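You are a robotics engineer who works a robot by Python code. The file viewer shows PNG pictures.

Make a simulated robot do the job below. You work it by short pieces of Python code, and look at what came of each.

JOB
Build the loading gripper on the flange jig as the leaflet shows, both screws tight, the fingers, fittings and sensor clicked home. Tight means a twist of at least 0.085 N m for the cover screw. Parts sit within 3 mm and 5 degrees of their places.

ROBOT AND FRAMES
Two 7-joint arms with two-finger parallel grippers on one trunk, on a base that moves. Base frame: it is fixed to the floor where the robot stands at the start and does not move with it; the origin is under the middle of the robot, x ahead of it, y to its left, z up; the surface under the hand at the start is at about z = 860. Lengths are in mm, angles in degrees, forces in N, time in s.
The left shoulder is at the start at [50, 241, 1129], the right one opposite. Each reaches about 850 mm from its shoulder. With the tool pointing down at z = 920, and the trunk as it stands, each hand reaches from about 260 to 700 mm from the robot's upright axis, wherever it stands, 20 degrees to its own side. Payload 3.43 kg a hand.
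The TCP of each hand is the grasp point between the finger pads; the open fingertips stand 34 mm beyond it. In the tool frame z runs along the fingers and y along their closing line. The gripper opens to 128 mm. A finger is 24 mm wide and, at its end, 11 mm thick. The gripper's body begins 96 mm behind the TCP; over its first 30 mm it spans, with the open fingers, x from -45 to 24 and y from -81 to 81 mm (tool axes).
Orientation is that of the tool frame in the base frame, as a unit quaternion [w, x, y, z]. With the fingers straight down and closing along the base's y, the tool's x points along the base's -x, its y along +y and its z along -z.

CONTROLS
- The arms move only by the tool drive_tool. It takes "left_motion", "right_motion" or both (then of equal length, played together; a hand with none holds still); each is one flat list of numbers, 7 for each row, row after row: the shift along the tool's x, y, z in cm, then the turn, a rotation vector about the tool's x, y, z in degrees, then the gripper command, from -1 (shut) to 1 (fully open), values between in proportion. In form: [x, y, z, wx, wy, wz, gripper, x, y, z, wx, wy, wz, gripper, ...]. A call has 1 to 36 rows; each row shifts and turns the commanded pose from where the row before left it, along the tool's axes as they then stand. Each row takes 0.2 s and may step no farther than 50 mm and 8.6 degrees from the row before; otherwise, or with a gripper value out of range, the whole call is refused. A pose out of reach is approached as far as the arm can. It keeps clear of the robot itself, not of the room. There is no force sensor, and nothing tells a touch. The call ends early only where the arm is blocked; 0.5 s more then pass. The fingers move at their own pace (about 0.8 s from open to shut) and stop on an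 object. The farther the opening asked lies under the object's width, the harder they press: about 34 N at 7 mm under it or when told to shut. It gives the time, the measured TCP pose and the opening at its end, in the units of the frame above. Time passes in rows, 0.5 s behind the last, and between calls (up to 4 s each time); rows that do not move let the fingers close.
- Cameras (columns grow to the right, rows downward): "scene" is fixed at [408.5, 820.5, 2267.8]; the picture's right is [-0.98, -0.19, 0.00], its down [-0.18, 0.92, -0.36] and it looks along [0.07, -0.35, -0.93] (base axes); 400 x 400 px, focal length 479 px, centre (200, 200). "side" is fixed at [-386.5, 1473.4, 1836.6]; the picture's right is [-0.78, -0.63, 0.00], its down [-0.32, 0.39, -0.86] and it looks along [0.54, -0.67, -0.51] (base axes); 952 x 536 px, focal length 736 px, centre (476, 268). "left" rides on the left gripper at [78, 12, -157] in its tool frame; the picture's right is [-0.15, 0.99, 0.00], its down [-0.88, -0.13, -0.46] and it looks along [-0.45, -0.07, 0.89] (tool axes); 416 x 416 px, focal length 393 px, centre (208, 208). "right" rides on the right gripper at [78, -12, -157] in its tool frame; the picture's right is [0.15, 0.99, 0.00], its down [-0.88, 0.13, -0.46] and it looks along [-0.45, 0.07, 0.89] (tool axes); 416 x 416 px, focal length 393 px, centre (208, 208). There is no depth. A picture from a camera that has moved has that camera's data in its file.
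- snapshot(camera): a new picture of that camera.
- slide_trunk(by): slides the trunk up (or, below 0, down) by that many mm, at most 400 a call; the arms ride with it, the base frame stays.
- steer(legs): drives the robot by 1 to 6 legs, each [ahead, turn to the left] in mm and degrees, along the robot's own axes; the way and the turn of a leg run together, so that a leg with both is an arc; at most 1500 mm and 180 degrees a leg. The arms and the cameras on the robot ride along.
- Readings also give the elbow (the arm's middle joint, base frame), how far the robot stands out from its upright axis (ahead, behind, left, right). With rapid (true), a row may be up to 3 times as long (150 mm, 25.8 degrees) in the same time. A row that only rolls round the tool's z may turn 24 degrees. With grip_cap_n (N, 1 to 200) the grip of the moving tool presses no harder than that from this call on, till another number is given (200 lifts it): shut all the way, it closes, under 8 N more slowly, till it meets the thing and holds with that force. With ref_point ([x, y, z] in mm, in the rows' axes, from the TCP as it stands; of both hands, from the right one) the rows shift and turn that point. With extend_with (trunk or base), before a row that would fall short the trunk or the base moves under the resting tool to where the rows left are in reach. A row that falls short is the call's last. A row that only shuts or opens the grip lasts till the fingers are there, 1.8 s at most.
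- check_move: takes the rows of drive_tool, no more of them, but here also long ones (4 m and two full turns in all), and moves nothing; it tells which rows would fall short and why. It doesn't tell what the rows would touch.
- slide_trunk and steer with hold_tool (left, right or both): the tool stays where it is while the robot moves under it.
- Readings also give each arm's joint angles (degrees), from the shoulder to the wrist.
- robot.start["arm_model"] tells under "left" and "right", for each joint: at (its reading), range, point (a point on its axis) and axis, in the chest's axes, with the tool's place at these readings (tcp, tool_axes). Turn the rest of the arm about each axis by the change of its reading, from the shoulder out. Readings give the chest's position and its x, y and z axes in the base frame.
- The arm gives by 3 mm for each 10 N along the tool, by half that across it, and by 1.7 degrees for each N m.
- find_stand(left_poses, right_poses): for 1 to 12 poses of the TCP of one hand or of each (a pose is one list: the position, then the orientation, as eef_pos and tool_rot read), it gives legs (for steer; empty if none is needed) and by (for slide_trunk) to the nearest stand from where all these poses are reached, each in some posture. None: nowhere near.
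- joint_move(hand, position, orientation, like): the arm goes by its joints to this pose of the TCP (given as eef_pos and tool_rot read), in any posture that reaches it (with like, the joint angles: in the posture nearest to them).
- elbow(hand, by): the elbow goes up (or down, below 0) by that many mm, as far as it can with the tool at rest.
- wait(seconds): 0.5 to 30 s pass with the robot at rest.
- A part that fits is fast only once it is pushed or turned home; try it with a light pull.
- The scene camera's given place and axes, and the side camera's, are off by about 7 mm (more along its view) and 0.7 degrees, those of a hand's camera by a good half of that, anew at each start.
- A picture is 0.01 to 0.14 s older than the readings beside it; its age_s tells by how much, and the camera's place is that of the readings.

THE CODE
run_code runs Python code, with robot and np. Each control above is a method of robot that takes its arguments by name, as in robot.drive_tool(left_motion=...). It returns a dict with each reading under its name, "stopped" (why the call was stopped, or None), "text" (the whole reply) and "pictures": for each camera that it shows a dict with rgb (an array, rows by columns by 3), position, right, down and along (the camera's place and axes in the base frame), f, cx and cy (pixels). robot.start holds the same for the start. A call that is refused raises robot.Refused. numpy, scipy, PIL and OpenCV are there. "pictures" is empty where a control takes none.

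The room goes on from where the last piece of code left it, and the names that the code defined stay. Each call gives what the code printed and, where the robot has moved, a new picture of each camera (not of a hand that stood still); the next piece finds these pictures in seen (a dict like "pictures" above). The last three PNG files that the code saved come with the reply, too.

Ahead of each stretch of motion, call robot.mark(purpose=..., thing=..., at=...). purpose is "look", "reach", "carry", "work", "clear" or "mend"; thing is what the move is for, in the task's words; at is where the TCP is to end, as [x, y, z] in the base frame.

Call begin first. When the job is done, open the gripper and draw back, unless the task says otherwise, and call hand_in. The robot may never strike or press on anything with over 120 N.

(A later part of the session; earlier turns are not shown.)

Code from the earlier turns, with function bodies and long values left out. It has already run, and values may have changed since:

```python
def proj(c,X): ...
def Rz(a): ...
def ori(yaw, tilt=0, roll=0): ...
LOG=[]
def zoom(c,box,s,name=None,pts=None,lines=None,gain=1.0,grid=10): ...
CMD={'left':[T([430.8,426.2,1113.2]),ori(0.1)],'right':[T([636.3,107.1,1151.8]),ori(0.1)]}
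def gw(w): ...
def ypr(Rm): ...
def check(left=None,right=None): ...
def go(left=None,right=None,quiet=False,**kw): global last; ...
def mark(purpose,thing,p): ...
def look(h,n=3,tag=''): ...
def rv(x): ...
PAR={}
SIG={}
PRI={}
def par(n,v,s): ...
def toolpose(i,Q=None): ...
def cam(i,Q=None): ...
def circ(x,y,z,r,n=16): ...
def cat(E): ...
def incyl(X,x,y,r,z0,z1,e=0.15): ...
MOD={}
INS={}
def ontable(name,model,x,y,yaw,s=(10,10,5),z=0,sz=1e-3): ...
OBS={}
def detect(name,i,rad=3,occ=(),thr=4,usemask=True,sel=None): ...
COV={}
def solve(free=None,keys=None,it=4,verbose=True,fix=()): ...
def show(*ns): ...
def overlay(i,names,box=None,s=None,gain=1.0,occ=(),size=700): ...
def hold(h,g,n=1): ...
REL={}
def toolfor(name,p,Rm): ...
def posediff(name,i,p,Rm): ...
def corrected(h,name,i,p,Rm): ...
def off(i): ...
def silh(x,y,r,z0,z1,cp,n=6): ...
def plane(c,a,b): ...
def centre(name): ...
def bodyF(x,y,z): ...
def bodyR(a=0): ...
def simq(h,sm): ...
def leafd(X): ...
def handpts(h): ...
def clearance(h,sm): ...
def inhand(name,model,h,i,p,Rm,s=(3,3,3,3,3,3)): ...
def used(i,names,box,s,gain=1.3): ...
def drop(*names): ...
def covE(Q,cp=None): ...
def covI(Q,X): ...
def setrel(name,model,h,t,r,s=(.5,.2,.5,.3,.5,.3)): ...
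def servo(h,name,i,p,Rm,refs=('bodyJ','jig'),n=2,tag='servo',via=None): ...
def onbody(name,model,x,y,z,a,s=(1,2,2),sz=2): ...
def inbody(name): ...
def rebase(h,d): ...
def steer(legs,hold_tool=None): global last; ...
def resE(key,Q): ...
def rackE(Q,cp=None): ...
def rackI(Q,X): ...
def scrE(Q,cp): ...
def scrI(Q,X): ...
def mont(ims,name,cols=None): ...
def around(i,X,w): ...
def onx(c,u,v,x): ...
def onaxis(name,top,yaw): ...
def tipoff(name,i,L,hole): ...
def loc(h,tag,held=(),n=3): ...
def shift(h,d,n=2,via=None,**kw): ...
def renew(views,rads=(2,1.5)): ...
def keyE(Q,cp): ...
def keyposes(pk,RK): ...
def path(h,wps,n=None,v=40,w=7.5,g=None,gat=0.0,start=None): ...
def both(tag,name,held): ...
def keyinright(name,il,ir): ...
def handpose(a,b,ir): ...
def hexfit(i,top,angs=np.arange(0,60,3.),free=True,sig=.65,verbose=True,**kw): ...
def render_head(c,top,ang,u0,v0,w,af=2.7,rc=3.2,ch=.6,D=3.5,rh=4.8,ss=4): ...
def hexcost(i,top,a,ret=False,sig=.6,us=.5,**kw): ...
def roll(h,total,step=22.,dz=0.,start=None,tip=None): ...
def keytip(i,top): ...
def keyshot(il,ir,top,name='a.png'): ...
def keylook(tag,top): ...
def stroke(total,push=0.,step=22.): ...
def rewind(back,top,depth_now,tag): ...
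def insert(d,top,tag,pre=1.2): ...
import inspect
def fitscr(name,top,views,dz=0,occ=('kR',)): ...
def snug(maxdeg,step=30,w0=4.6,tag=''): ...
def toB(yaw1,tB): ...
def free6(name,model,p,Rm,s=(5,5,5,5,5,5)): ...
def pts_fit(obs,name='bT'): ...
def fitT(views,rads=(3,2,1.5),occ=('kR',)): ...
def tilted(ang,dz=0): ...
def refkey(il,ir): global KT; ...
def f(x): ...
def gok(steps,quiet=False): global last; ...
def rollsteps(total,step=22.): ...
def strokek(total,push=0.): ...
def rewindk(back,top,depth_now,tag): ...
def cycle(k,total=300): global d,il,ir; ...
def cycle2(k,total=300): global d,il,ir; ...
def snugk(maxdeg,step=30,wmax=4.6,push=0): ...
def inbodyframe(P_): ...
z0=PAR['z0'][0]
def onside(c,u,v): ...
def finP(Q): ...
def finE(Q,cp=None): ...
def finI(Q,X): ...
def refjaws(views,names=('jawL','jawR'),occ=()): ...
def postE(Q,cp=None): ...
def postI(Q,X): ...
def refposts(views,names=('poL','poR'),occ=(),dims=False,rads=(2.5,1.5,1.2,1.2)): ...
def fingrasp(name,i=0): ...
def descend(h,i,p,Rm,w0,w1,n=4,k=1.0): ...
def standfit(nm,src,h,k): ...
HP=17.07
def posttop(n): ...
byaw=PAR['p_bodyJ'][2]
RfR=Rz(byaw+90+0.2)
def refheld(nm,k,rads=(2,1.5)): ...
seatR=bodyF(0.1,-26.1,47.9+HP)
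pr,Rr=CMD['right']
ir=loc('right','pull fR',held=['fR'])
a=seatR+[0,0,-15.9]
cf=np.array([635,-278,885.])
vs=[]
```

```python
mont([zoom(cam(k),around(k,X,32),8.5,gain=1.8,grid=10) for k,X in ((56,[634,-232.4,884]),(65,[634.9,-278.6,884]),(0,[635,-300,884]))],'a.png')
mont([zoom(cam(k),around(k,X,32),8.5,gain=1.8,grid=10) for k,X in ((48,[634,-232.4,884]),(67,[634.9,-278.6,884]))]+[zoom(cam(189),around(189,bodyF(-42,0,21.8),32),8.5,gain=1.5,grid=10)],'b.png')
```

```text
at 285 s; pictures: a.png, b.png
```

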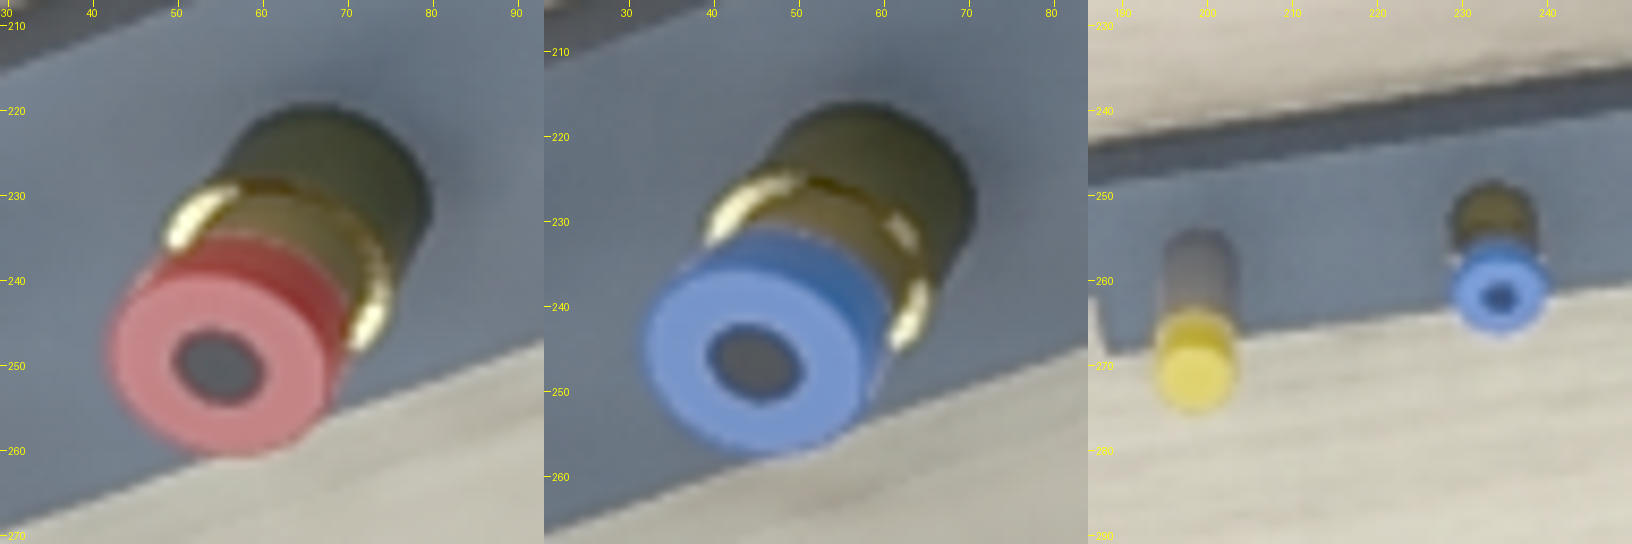

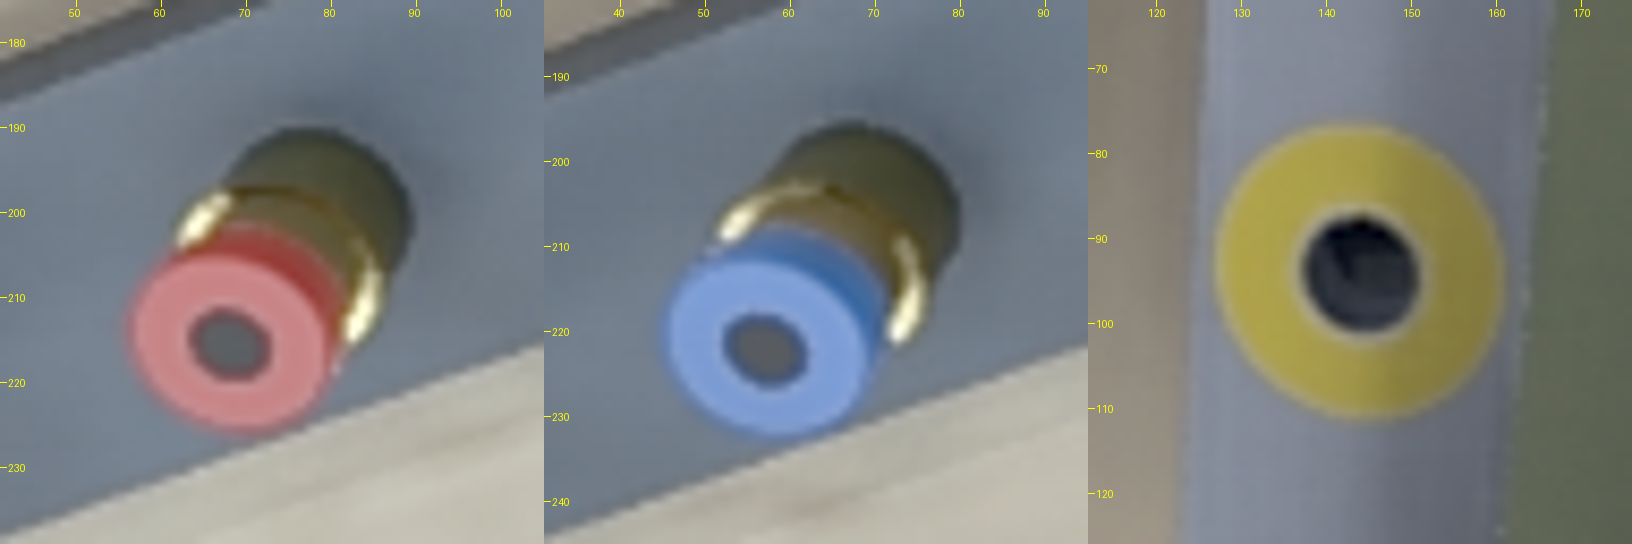

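```python
par('d_fit',[7,10,6.6,17,21.3,2.8,5.7,4,10],[.5,1.5,.5,1.5,1,.5,1e-3,1e-3,1e-3])
def fitE(Q,cp):
    r1,h1,r2,h2,H,rh,rn,rs,L=Q['d_fit']
    return cat([circ(0,0,0,r1,28),circ(0,0,h2,r2,28),circ(0,0,H,r2,28),circ(0,0,H,rh,16)]+silh(0,0,r1,0,h1,cp,4)+silh(0,0,r2,h2,H,cp,2))
def fitI(Q,X):
    r1,h1,r2,h2,H,rh,rn,rs,L=Q['d_fit']
    return incyl(X,0,0,r1,0,h1)|incyl(X,0,0,rn,h1-1,h2+1)|incyl(X,0,0,r2,h2,H)|incyl(X,0,0,rs,-L,1)
MOD['fit']=(fitE,fitI,['d_fit'])
zr=PAR['d_rack'][2]
ontable('red0','fit',634,-232.4,0,s=(2,2,1e-3),z=zr);ontable('blue0','fit',634.9,-278.6,0,s=(2,2,1e-3),z=zr)
KS=[('red0',k) for k in (48,56,57,58)]+[('blue0',k) for k in (65,66,67)]
for rad in (3,2,1.5):
    for n,k in KS: detect(n,k,rad)
    solve(['p_red0','p_blue0','d_fit'],keys=KS,verbose=False)
show('p_red0','p_blue0','d_fit');print({k:round(float(np.median(np.abs(resE(k,PAR))))*.5,2) for k in KS if k in OBS});drop('red0','blue0')
mont([overlay(k,[n],gain=1.6,size=540) for n,k in (('red0',56),('red0',48),('blue0',65))],'a.png')
Rft=ori(0.7)
def fitgrasp(name,tipz=2.8):
    a,b=INS[name][1](PAR,0);return a+[0,0,tipz+34]+Rft@[4,0,0],Rft
pG,RG=fitgrasp('red0');print(pG)
pr,Rr=CMD['right']
s=hold('right',gw(42),1)+path('right',[(pr+[0,0,46],Rr@Rz(-2)),(np.array([590,-60,1048.]),ori(-62)),(np.array([622,-190,985.]),ori(-16)),(pG+[0,0,30],RG)],v=42,w=8)
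s=[(p,r,gw(42) if j<7 else gw(30)) for j,(p,r,g) in enumerate(s)]
print([np.r_[p[0],p[1],p[2]-34].round(0).tolist() for p,r,g in s])
check(None,s+path('right',[(pG,RG)],start=s[-1][:2],n=3));print(simq('right',s)[-1]);clearance('right',s)
```

```text
p_red0 [ 634.71 -232.76    0.     13.65] +- [0.04 0.06 0.   0.  ]
p_blue0 [ 635.45 -278.81    0.     13.65] +- [0.04 0.06 0.   0.  ]
d_fit [ 6.94 10.    6.6  15.54 21.01  2.82  5.7   4.   10.  ] +- [0.03 1.5  0.02 0.12 0.09 0.03 0.   0.   0.  ]
{('red0', 48): 0.09, ('red0', 56): 0.12, ('red0', 57): 0.11, ('red0', 58): 0.12, ('blue0', 65): 0.11, ('blue0', 66): 0.12, ('blue0', 67): 0.11}
[ 630.71 -232.81  909.89]
[[570.0, 29.0, 972.0], [570.0, 29.0, 993.0], [570.0, 29.0, 1018.0], [573.0, 15.0, 1017.0], [580.0, -14.0, 1016.0], [587.0, -46.0, 1015.0], [593.0, -71.0, 1013.0], [598.0, -93.0, 1007.0], [603.0, -113.0, 999.0], [608.0, -133.0, 989.0], [613.0, -153.0, 977.0], [618.0, -172.0, 964.0], [622.0, -191.0, 950.0], [626.0, -210.0, 933.0], [629.0, -225.0, 915.0], [631.0, -233.0, 906.0]]
right (19, np.float64(33.3), np.float64(7.2))
every row is in reach
[ 100.42   54.87  -95.97   97.55  -83.75   91.76 -138.14    0.  ]
right leaflet [176, 187, 199, 197, 196, 199, 203, 205, 207, 209, 212, 217, 224, 232, 238, 242] zmin 905
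at 285 s; pictures: scene, side, a.png
```

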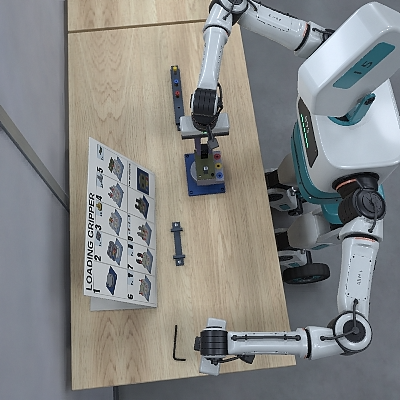

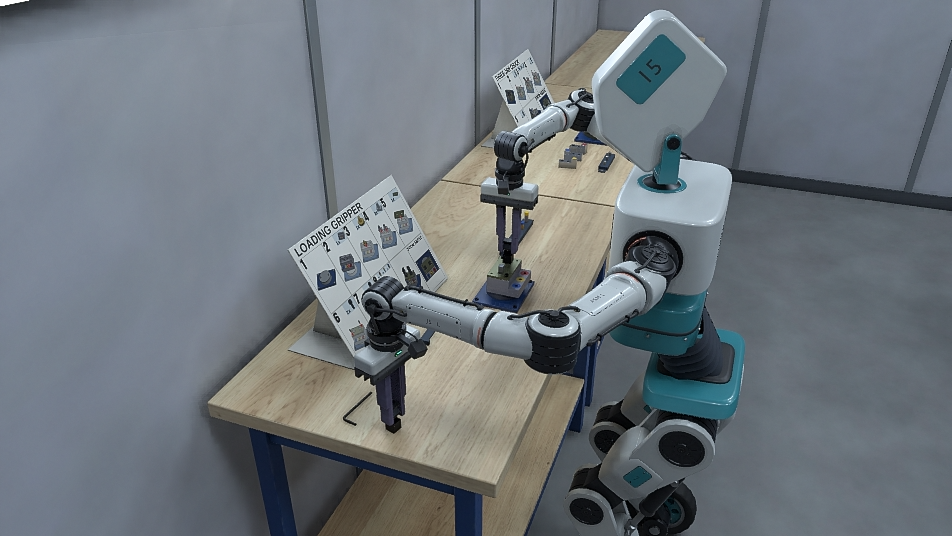

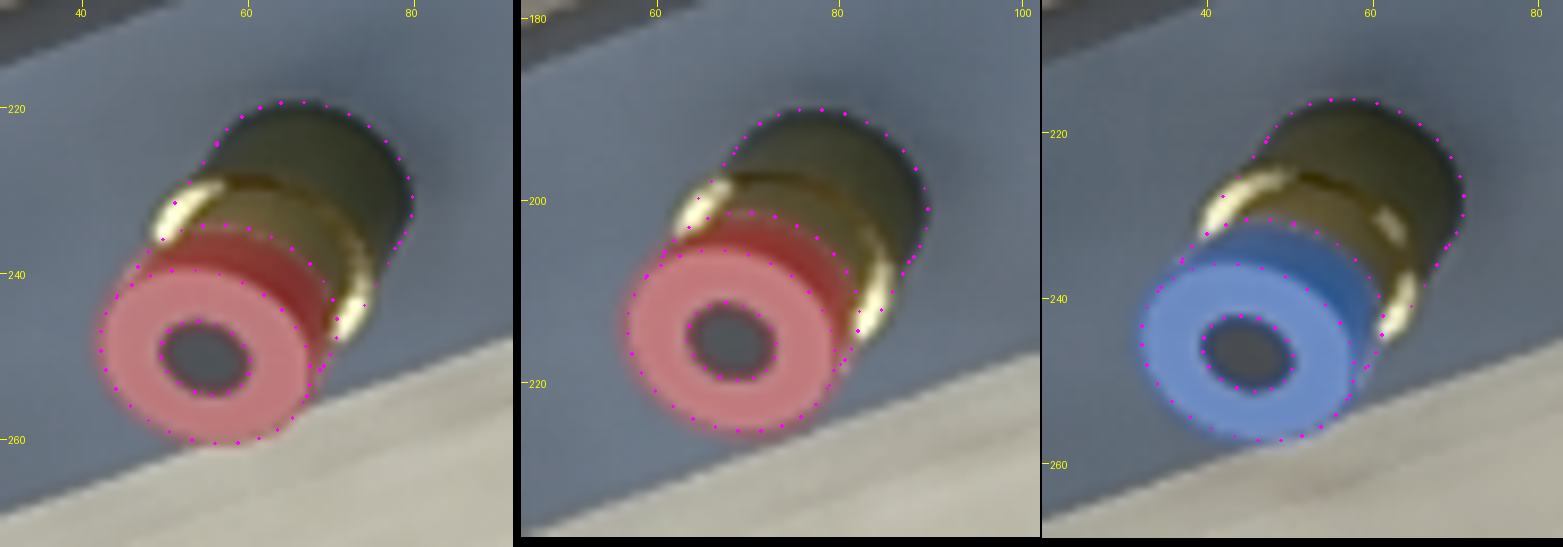

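```python
mark('reach','red fitting',pG)
go(None,s,grip_cap_n=200)
look('right',3,'pre red');ir=len(LOG)-1
def rackloc(k,names):
    for rad in (4,2,1.5):
        detect('rack',k,rad,occ=names)
        for n in names: detect(n,k,rad,occ=[o for o in names if o!=n])
        solve(['v%d'%k],verbose=False)
    print('view',k,{n:(len(OBS[(n,k)][0]),round(float(np.median(np.abs(resE((n,k),PAR)))*.5),2)) for n in ['rack']+names if (n,k) in OBS},'tool-cmd',off(k),COV['v%d'%k][:3])
rackloc(ir,['red0','blue0'])
mont([overlay(ir,['red0','blue0','rack'],gain=1.5,size=1100,box=(0,80,416,260))],'a.png')
```

```text
t 289.3 chest [ 153.78   61.42 1133.7 ]
right pos [ 631.78 -232.68  939.6 ] ypr [1.19 0.05 0.34] err [ 1.06  0.13 -0.29] rerr [ 0.34 -0.05  0.49] w 30.0 q [99.1, 55.0, -94.5, 97.2, -84.3, 92.0, -138.9] elb [ 395.58 -422.41 1163.  ]
view 190 right pre red
view 190 {'rack': (179, 0.11), 'red0': (86, 0.16), 'blue0': (86, 0.13)} tool-cmd [ 1.35 -0.51  0.6 ] [0.08 0.06 0.15]
at 289 s; pictures: scene, right, side, a.png
```

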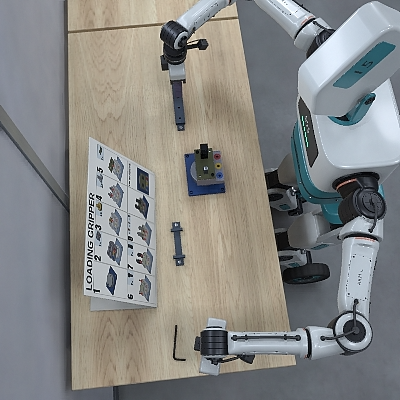

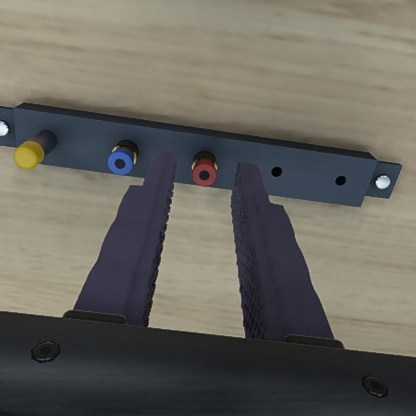

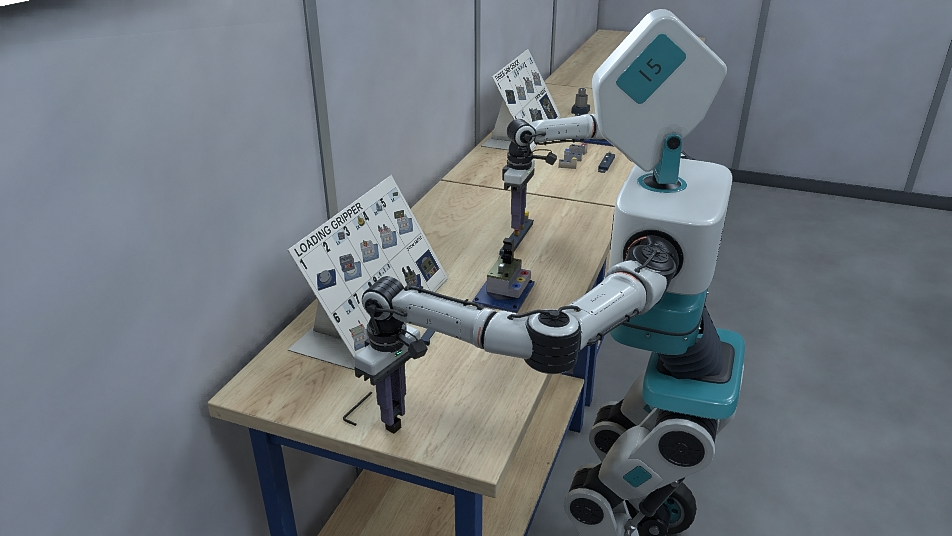

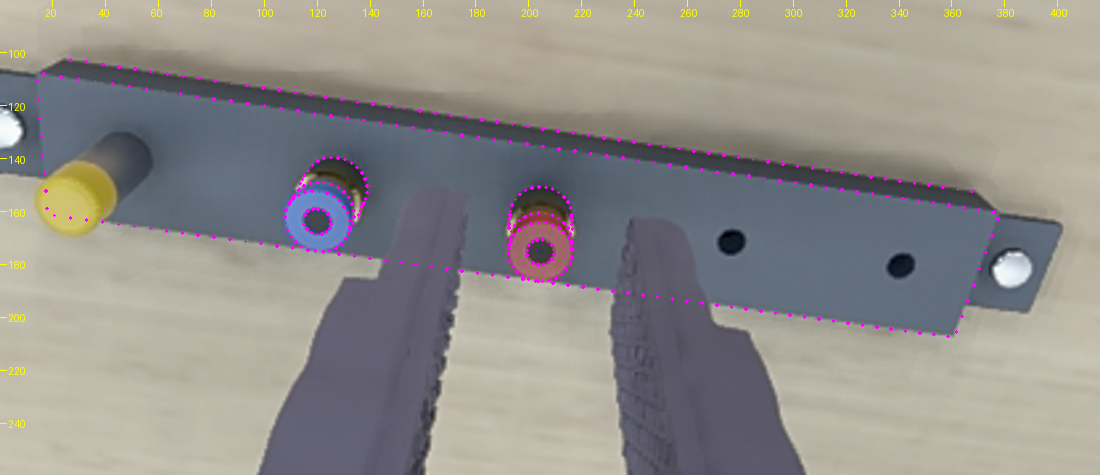

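```python
RfL=Rz(byaw-90+0.5)
pH,RH=toolfor('fL',posttop('poL')+[0,0,4],RfL);print(pH,ypr(RH))
pl,Rl=CMD['left']
s=path('left',[(pl+[0,-2,24],Rl@Rz(-2)),(np.array([592,480,1005.]),ori(8)),(np.array([574,200,1036.]),ori(68)),(pH+[0,8,7],RH@Rz(3)),(pH,RH)],v=42,w=8)
print([np.r_[p[0],p[1],p[2]-63.7].round(0).tolist() for p,r,g in s])
r_=check(s,None);print(simq('left',s)[-1]);clearance('left',s)
if 'every row' in r_['text']:
    mark('carry','finger',pH-[0,0,19])
    go(s,None)
    il=loc('left','hover fL',held=['fL','finR'])
    posediff('fL',il,posttop('poL'),RfL)
    mont([overlay(il,['fL','poL','finR','covJ','bodyJ'],gain=1.8,size=1000,box=(90,0,340,250))],'a.png')
```

```text
[ 569.8    74.84 1022.24] [90.97  0.22 -0.28]
[[604.0, 589.0, 877.0], [603.0, 579.0, 900.0], [599.0, 545.0, 921.0], [594.0, 502.0, 936.0], [591.0, 466.0, 944.0], [588.0, 432.0, 950.0], [586.0, 399.0, 956.0], [583.0, 365.0, 961.0], [581.0, 332.0, 965.0], [579.0, 298.0, 968.0], [577.0, 263.0, 971.0], [575.0, 228.0, 972.0], [574.0, 192.0, 972.0], [572.0, 150.0, 971.0], [570.0, 109.0, 969.0], [570.0, 83.0, 966.0], [570.0, 75.0, 959.0]]
left (17, np.float64(45.5), np.float64(7.3))
every row is in reach
[116.92  14.21 -99.73  93.09 115.6  -86.44 166.65   0.  ]
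left leaflet [180, 181, 177, 176, 178, 181, 183, 185, 187, 188, 189, 190, 191, 191, 191, 189, 185] zmin 906
t 293.2 chest [ 153.9    61.49 1134.2 ]
left pos [ 570.22   75.27 1022.1 ] ypr [91.39 -0.19 -0.13] err [ 0.42  0.43 -0.14] rerr [-0.41  0.14  0.42] w 22.0 q [117.7, 14.1, -101.0, 92.8, 116.6, -85.4, 166.3] elb [ 473.67  361.09 1271.1 ]
view 191 left hover fL
view 191 {'covJ': (86, 0.35), 'bodyJ': (117, 0.18), 'jig': (38, 0.11)} dv [-0.62  0.13 -0.31 -0.05 -0.04  0.  ] sd [0.11 0.1  0.19] tool-cmd [ 0.47  0.61 -0.31]
fL offset [-0.19  0.27  3.68] rot [-0.18 -0.37  0.47]
at 293 s; pictures: scene, left, side, a.png
```

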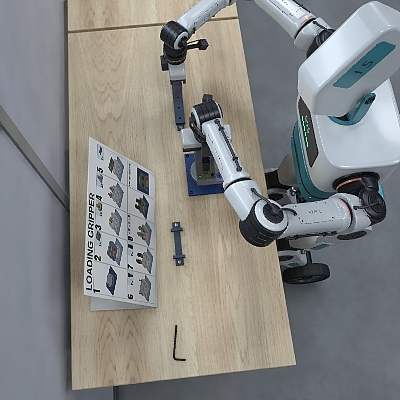

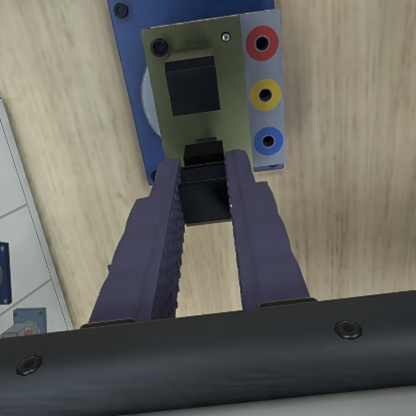

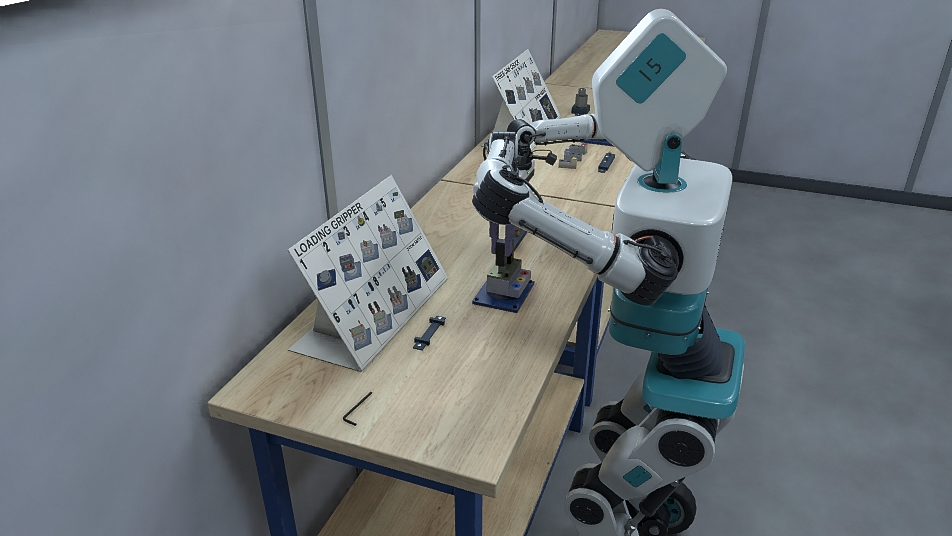

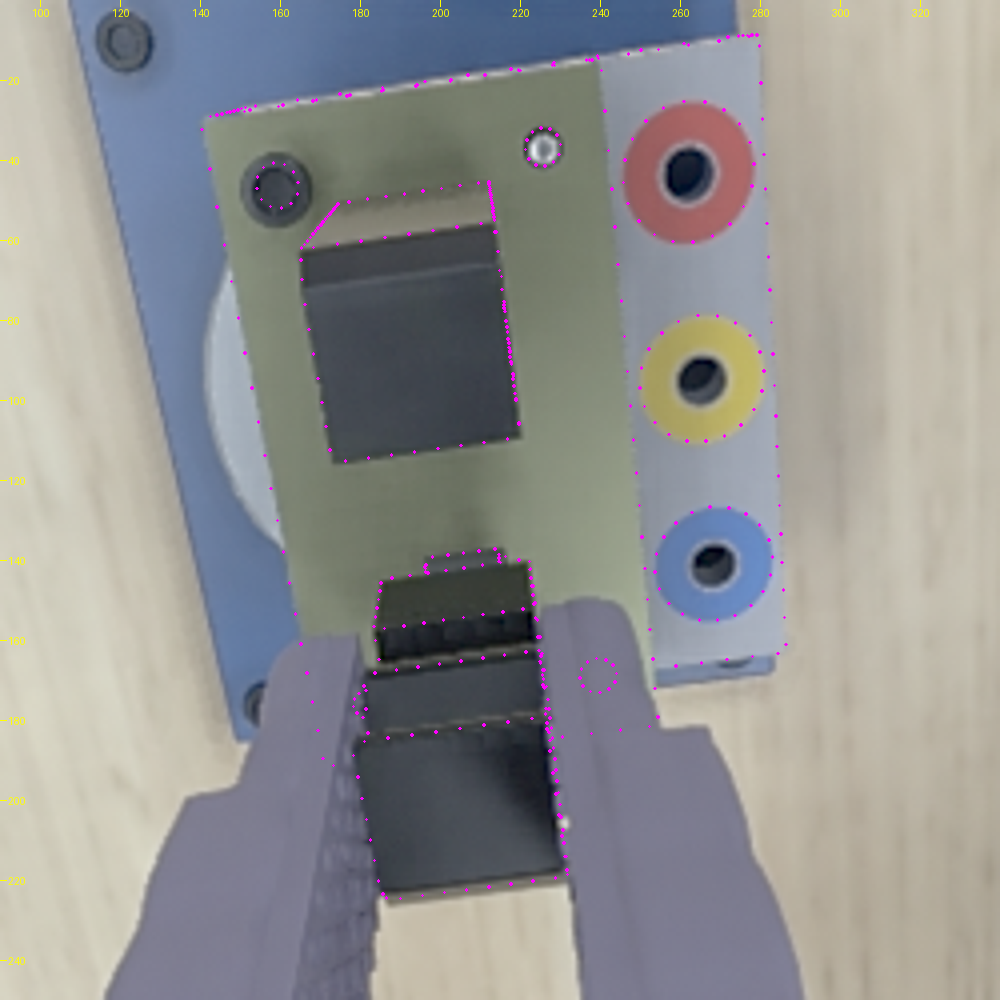

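```python
p1,R1=corrected('left','fL',il,posttop('poL')+[0,0.1,-7],RfL)
go([(p1+[0,0,8.5],R1,-1),(p1+[0,0,6.3],R1,-1),(p1+[0,0,3],R1,-1),(p1,R1,-1)],None)
il=loc('left','in fL',held=['fL','finR'])
posediff('fL',il,posttop('poL'),RfL)
mont([overlay(il,['fL','poL','finR','covJ','bodyJ'],gain=1.8,size=900,box=(140,100,280,240))],'a.png')
```

```text
t 294.2 chest [ 153.9    61.49 1134.2 ]
left pos [ 571.1    74.38 1011.  ] ypr [90.73  0.41  0.02] err [ 1.77  0.04 -0.54] rerr [-0.18  0.47  0.24] w 22.0 q [116.8, 13.7, -101.6, 93.3, 115.6, -84.7, 166.4] elb [ 476.33  357.14 1269.5 ]
view 192 left in fL
view 192 {'covJ': (78, 0.26), 'bodyJ': (118, 0.1), 'jig': (34, 0.09)} dv [-0.81 -0.18  0.64  0.03 -0.01  0.01] sd [0.1  0.09 0.18] tool-cmd [0.57 0.29 0.22]
fL offset [-0.14  0.01 -6.47] rot [-0.08  0.32 -0.13]
at 294 s; pictures: scene, left, side, a.png
```

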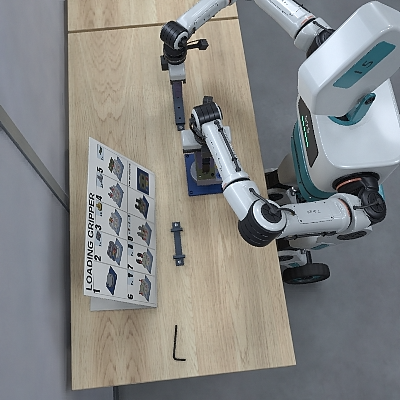

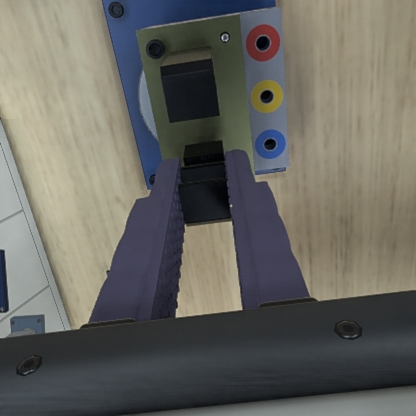

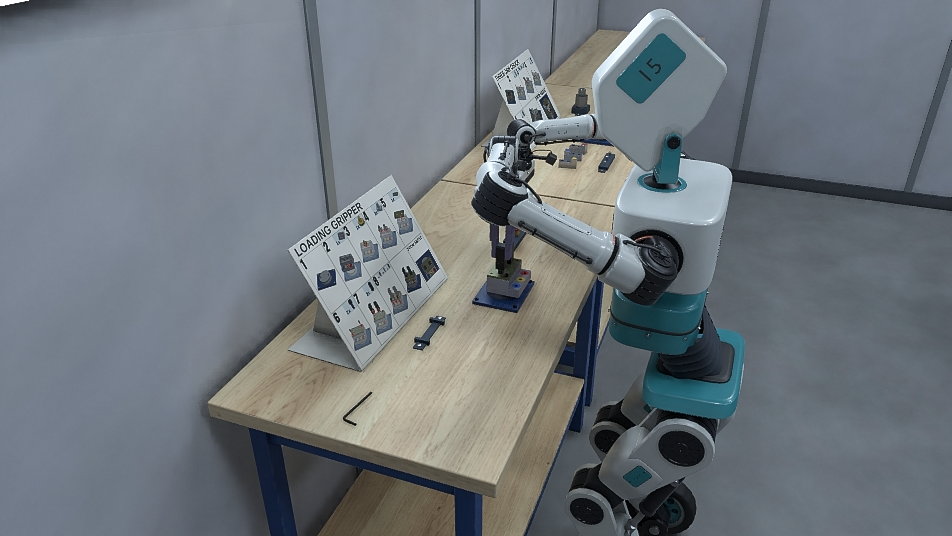

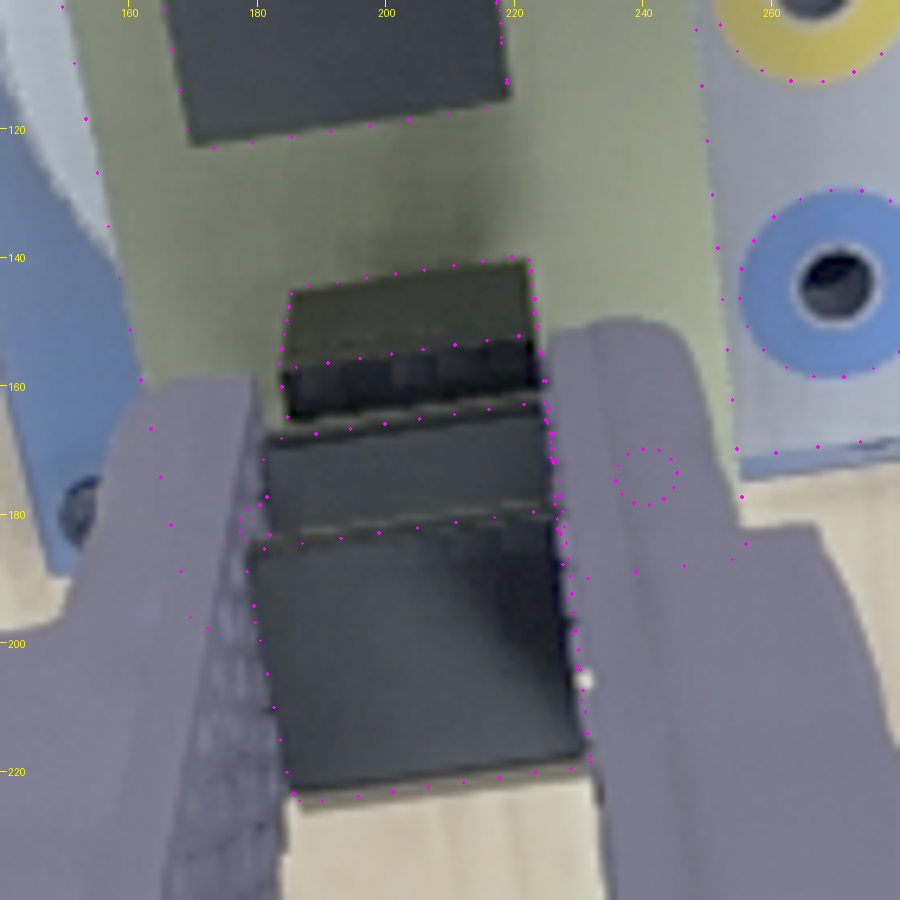

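```python
seatL=bodyF(0.2,26.0,47.9+HP)
p1,R1=corrected('left','fL',il,seatL+[0,0,-23.5],RfL)
pl=CMD['left'][0]
mark('work','finger',p1)
go([(np.r_[(pl[:2]+p1[:2])/2,p1[2]+16],R1,-1),(p1+[0,0,14.5],R1,-1),(p1+[0,0,12],R1,-1),(p1+[0,0,8],R1,-1),(p1+[0,0,4],R1,-1),(p1+[0,0,1.5],R1,-1),(p1,R1,-1)],None)
il=loc('left','push fL',held=['fL','finR'])
posediff('fL',il,seatL,RfL)
mont([overlay(il,['fL','finR','covJ','bodyJ'],gain=1.8,size=900,box=(140,100,280,240))],'a.png')
```

```text
t 295.7 chest [ 152.15   61.92 1135.9 ]
left pos [ 569.38   75.95 1002.1 ] ypr [90.82  0.18 -0.44] err [ 0.29 -1.33  7.58] rerr [-0.09  0.1   0.19] w 22.0 q [116.0, 14.4, -102.1, 94.6, 114.4, -83.4, 166.8] elb [ 480.6   360.85 1264.4 ]
view 193 left push fL
view 193 {'covJ': (78, 0.26), 'bodyJ': (108, 0.16), 'jig': (34, 0.19)} dv [-0.47  1.05 -0.05 -0.07 -0.06  0.05] sd [0.09 0.08 0.18] tool-cmd [0.26 0.52 7.8 ]
fL offset [ -0.11  -0.12 -15.93] rot [ 0.17 -0.11 -0.01]
at 296 s; pictures: scene, left, side, a.png
```

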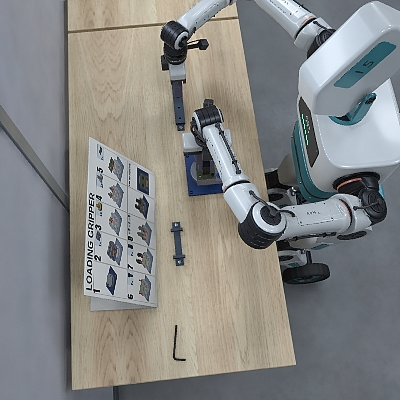

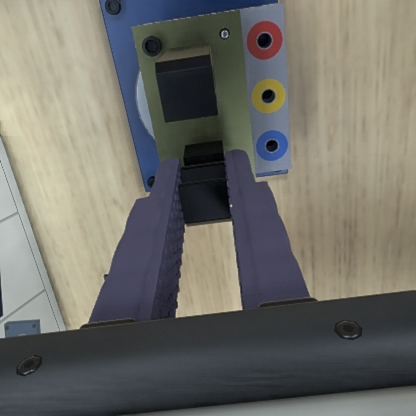

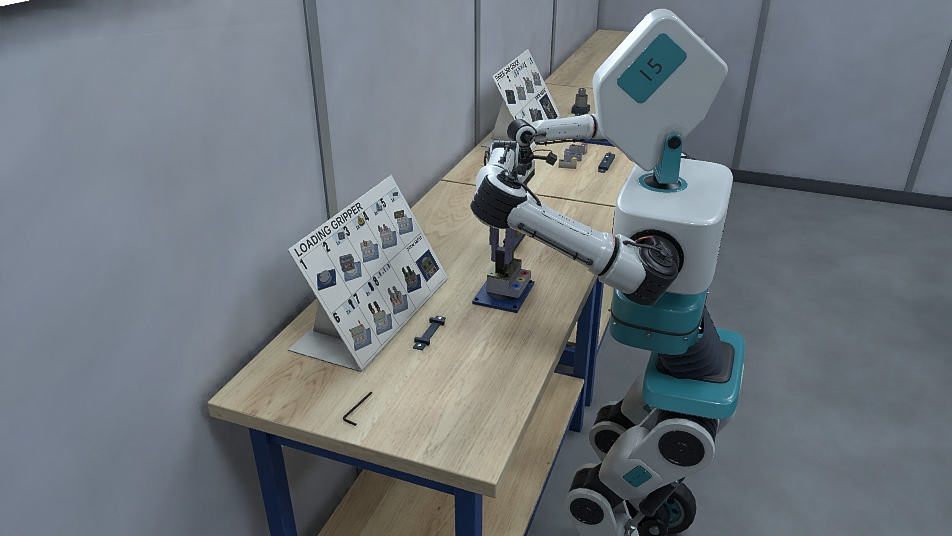

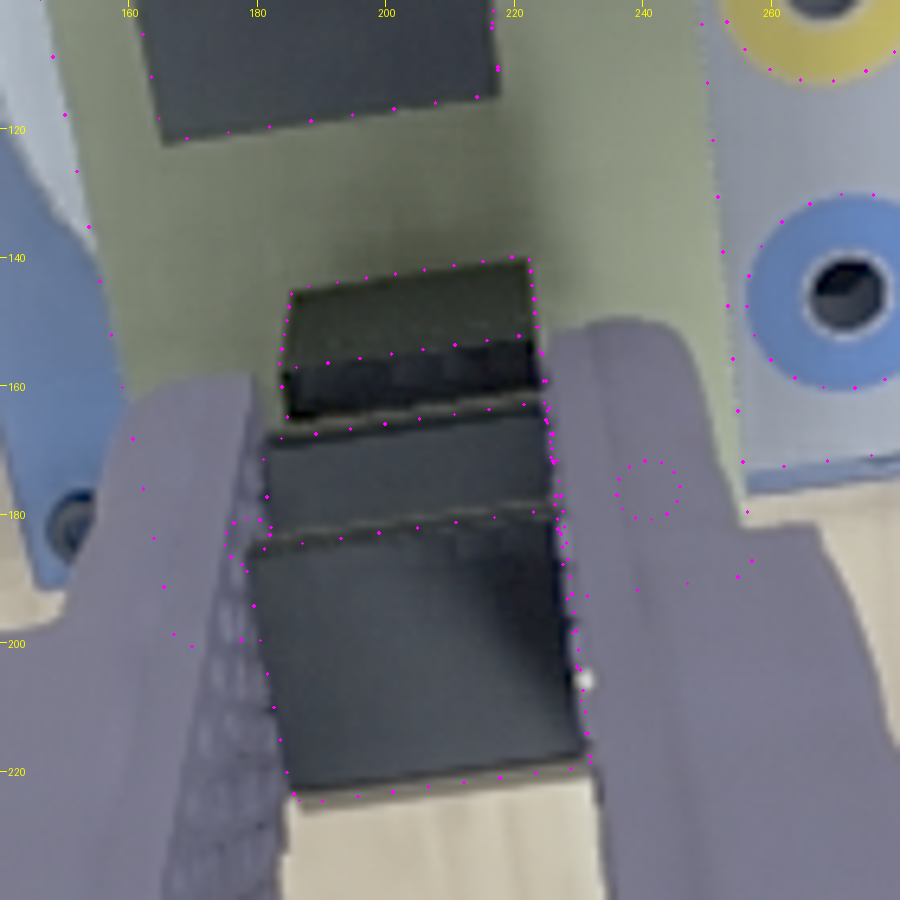

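```python
shift('left',[0,0,7.3],n=3)
pl,Rl=CMD['left']
go([(pl,Rl,-1)]*2+[(pl+[0,0,2],Rl,-1),(pl+[0,0,4.5],Rl,-1)],None,grip_cap_n=1.3)
il=loc('left','pull fL',held=['fL','finR'])
posediff('fL',il,seatL,RfL)
a=seatL+[0,0,-15.9];ontable('finL','fin',a[0],a[1],byaw-89.5,s=(1,1,1),z=a[2]-z0,sz=1e-3)
mont([overlay(il,[n,'covJ'],gain=2.2,size=700,box=(160,125,250,240)) for n in ('fL','finL')],'a.png')
```

```text
t 296.6 chest [ 153.23   62.01 1133.9 ]
left pos [ 569.12   76.45 1002.2 ] ypr [90.82  0.08 -0.51] err [ 0.02 -0.83  0.38] rerr [-0.18  0.03  0.19] w 22.0 q [116.1, 14.7, -102.0, 95.1, 114.3, -83.4, 167.1] elb [ 477.2   361.68 1264.1 ]
t 297.8 chest [ 153.25   62.11 1134.1 ]
left pos [ 570.13   77.71 1004.5 ] ypr [90.73  0.04 -0.25] err [ 1.03  0.43 -1.82] rerr [-0.23  0.28  0.1 ] w 22.1 q [116.2, 14.7, -101.7, 94.6, 114.7, -84.0, 166.7] elb [ 475.34  362.46 1265.4 ]
view 194 left pull fL
view 194 {'covJ': (85, 0.2), 'bodyJ': (106, 0.11), 'jig': (35, 0.07)} dv [-0.8   1.05  0.74 -0.03 -0.02  0.02] sd [0.09 0.08 0.17] tool-cmd [ 0.43  1.08 -0.75]
fL offset [ -0.6   -0.11 -12.67] rot [ 0.01 -0.17 -0.15]
at 298 s; pictures: scene, left, side, a.png
```

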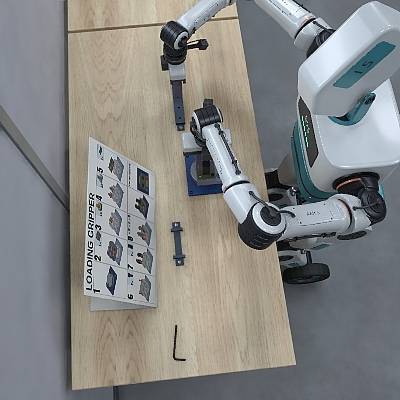

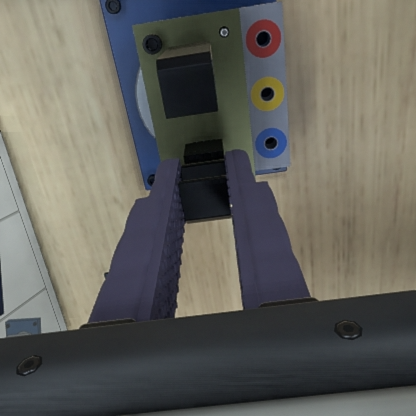

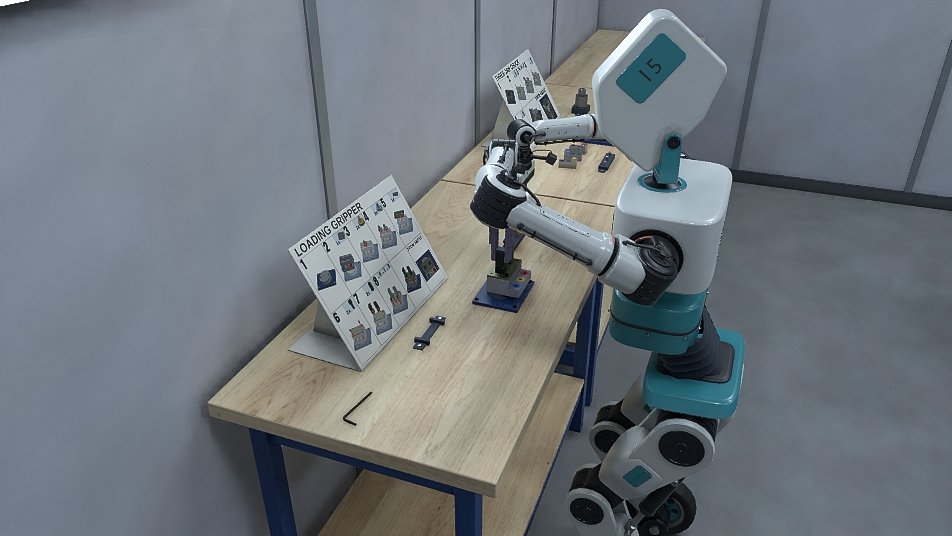

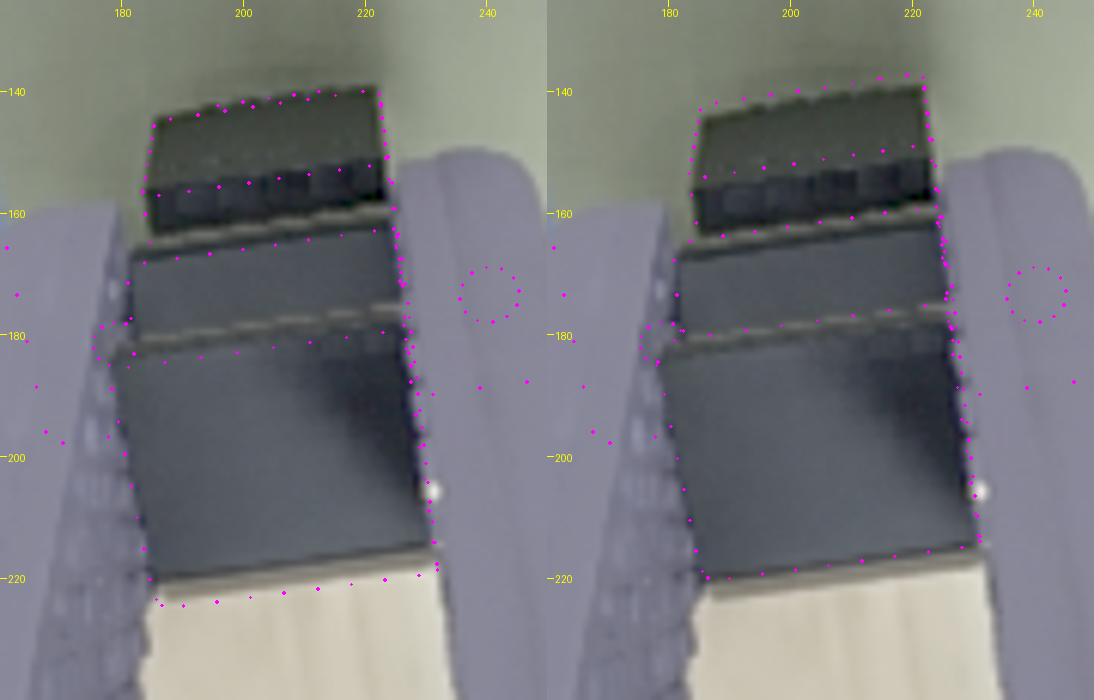

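```python
pl,Rl=CMD['left']
pP,RP=np.array([535,228,1000.]),ori(86,-54)
s=hold('left',gw(44),1)+path('left',[(pl+[0,8,40],Rl),(np.array([558,150,1042.]),ori(89,-22)),(pP,RP)],v=38,w=7.5,g=gw(44))
print([(p+34*r[:,2]).round(0).tolist() for p,r,g in s])
r_=check(s,None);print(simq('left',s)[-1]);clearance('left',s)
if 'every row' in r_['text']:
    mark('clear','finger',pP)
    go(s,None,grip_cap_n=200)
    il=loc('left','park',held=['finL','finR'])
    for n in ('finL','finR'): SIG['p_'+n][3]=1.0
    for rad in (2.5,1.5,1.2):
        for n in ('finL','finR'):
            for k in ([il] if n=='finL' else [il,191,193]): detect(n,k,rad,occ=[o for o in ('finL','finR') if o!=n and k==il])
        solve(['p_finL','p_finR'],verbose=False)
    inbody('finL');inbody('finR');drop('finL','finR')
    mont([overlay(il,['finL','finR','covJ','bodyJ'],gain=1.8,size=1000,box=(40,0,290,230))],'a.png')
```

```text
[[569.0, 77.0, 972.0], [569.0, 79.0, 991.0], [569.0, 86.0, 1012.0], [568.0, 96.0, 1012.0], [564.0, 114.0, 1011.0], [559.0, 132.0, 1011.0], [555.0, 146.0, 1009.0], [551.0, 159.0, 1006.0], [546.0, 173.0, 999.0], [540.0, 185.0, 992.0], [536.0, 196.0, 984.0], [533.0, 201.0, 980.0]]
left (12, np.float64(22.6), np.float64(6.6))
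every row is in reach
[ 92.34  74.19 -91.81 114.39 138.76 -61.64 113.3    0.  ]
left leaflet [178, 187, 197, 200, 203, 206, 209, 208, 203, 198, 193, 190] zmin 970
t 301.1 chest [ 153.16   62.14 1133.8 ]
left pos [534.7  227.93 998.9 ] ypr [ 86.65 -54.11   0.14] err [-0.3  -0.07 -1.1 ] rerr [-0.1   0.09  0.54] w 43.8 q [90.2, 74.4, -89.4, 114.6, 138.1, -61.6, 114.2] elb [ 303.85  599.14 1136.4 ]
view 195 left park
view 195 {'covJ': (114, 0.24), 'bodyJ': (159, 0.15), 'jig': (72, 0.27)} dv [-0.28  1.21  0.67 -0.05 -0.06  0.01] sd [0.15 0.18 0.24] tool-cmd [ 0.26  1.04 -0.48]
finL in body [-0.01 27.02 49.61] yaw -90.24 sd [0.11 0.53 0.38 0.48]
finR in body [ -0.   -26.29  51.02] yaw 90.45 sd [0.03 0.05 0.17 0.28]
at 301 s; pictures: scene, left, side, a.png
```

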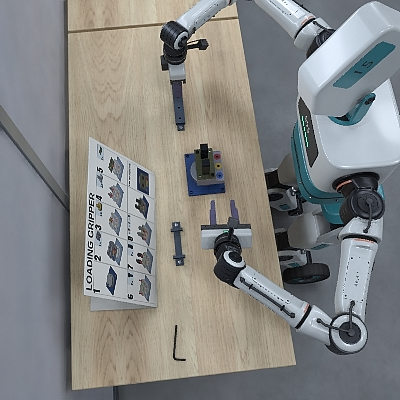

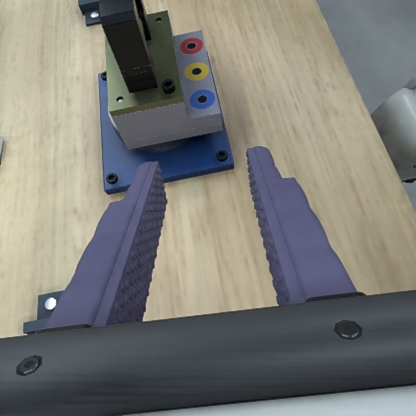

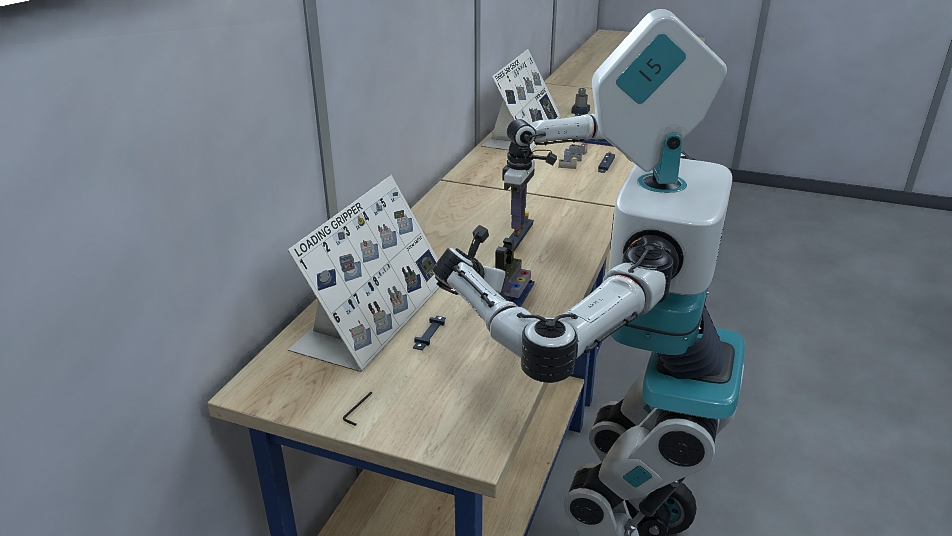

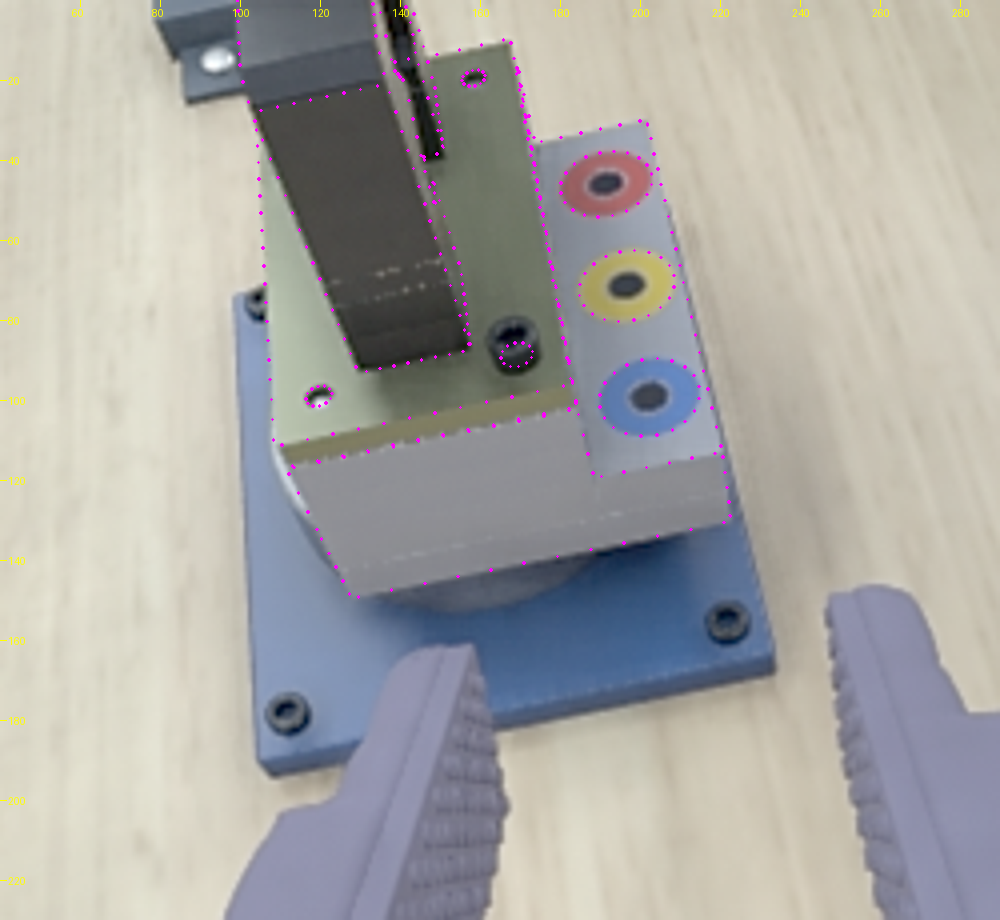

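```python
for n,y in (('finL',None),('finR',None)): PAR['p_'+n][3]=PRI['p_'+n][3]
pG,RG=fitgrasp('red0')
def pickfit(src,k,w0=30,w1=24,tipz=2.8):
    pG,RG=fitgrasp(src,tipz)
    sr=descend('right',k,pG,RG,w0,w1,n=3,k=.8)
    go(None,sr+[sr[-1],(sr[-1][0],sr[-1][1],-1)])
    look('right',3,'grip '+src);return len(LOG)-1
mark('reach','red fitting',pG)
ir=pickfit('red0',190)
rackloc(ir,['blue0'])
a,b=INS['red0'][1](PAR,0);tp,tR=toolpose(ir);print(tR.T@(a-tp))
ontable('t_','fit',a[0],a[1],0,s=(1,1,1e-3),z=zr)
for rad in (2,1.5): n=detect('t_',ir,rad);solve(['p_t_'],keys=[('t_',ir)],verbose=False)
drop('t_');print(n,PAR['p_t_']);inhand('redH','fit','right',ir,*INS['t_'][1](PAR,0),s=(.5,.2,.3,.3,2,1e-3));print(REL['redH']()[0])
mont([overlay(ir,['redH'],gain=1.8,size=700)],'a.png')
```

```text
t 302.9 chest [ 153.16   62.14 1133.8 ]
right pos [ 630.46 -231.86  909.8 ] ypr [ 0.49 -0.17 -0.32] err [0.83 0.54 0.39] rerr [0.09 0.16 0.2 ] w 12.6 q [95.9, 54.9, -95.8, 98.0, -86.9, 88.9, -137.4] elb [ 400.13 -419.52 1152.  ]
view 196 right grip red0
view 196 {'rack': (148, 0.11), 'blue0': (86, 0.12)} tool-cmd [ 1.24 -0.07  0.09] [0.07 0.06 0.15]
[-3.93 -0.16 36.4 ]
40 [ 634.85 -232.54    0.     13.65]
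[-4.07  0.06 36.4 ]
at 303 s; pictures: scene, right, side, a.png
```

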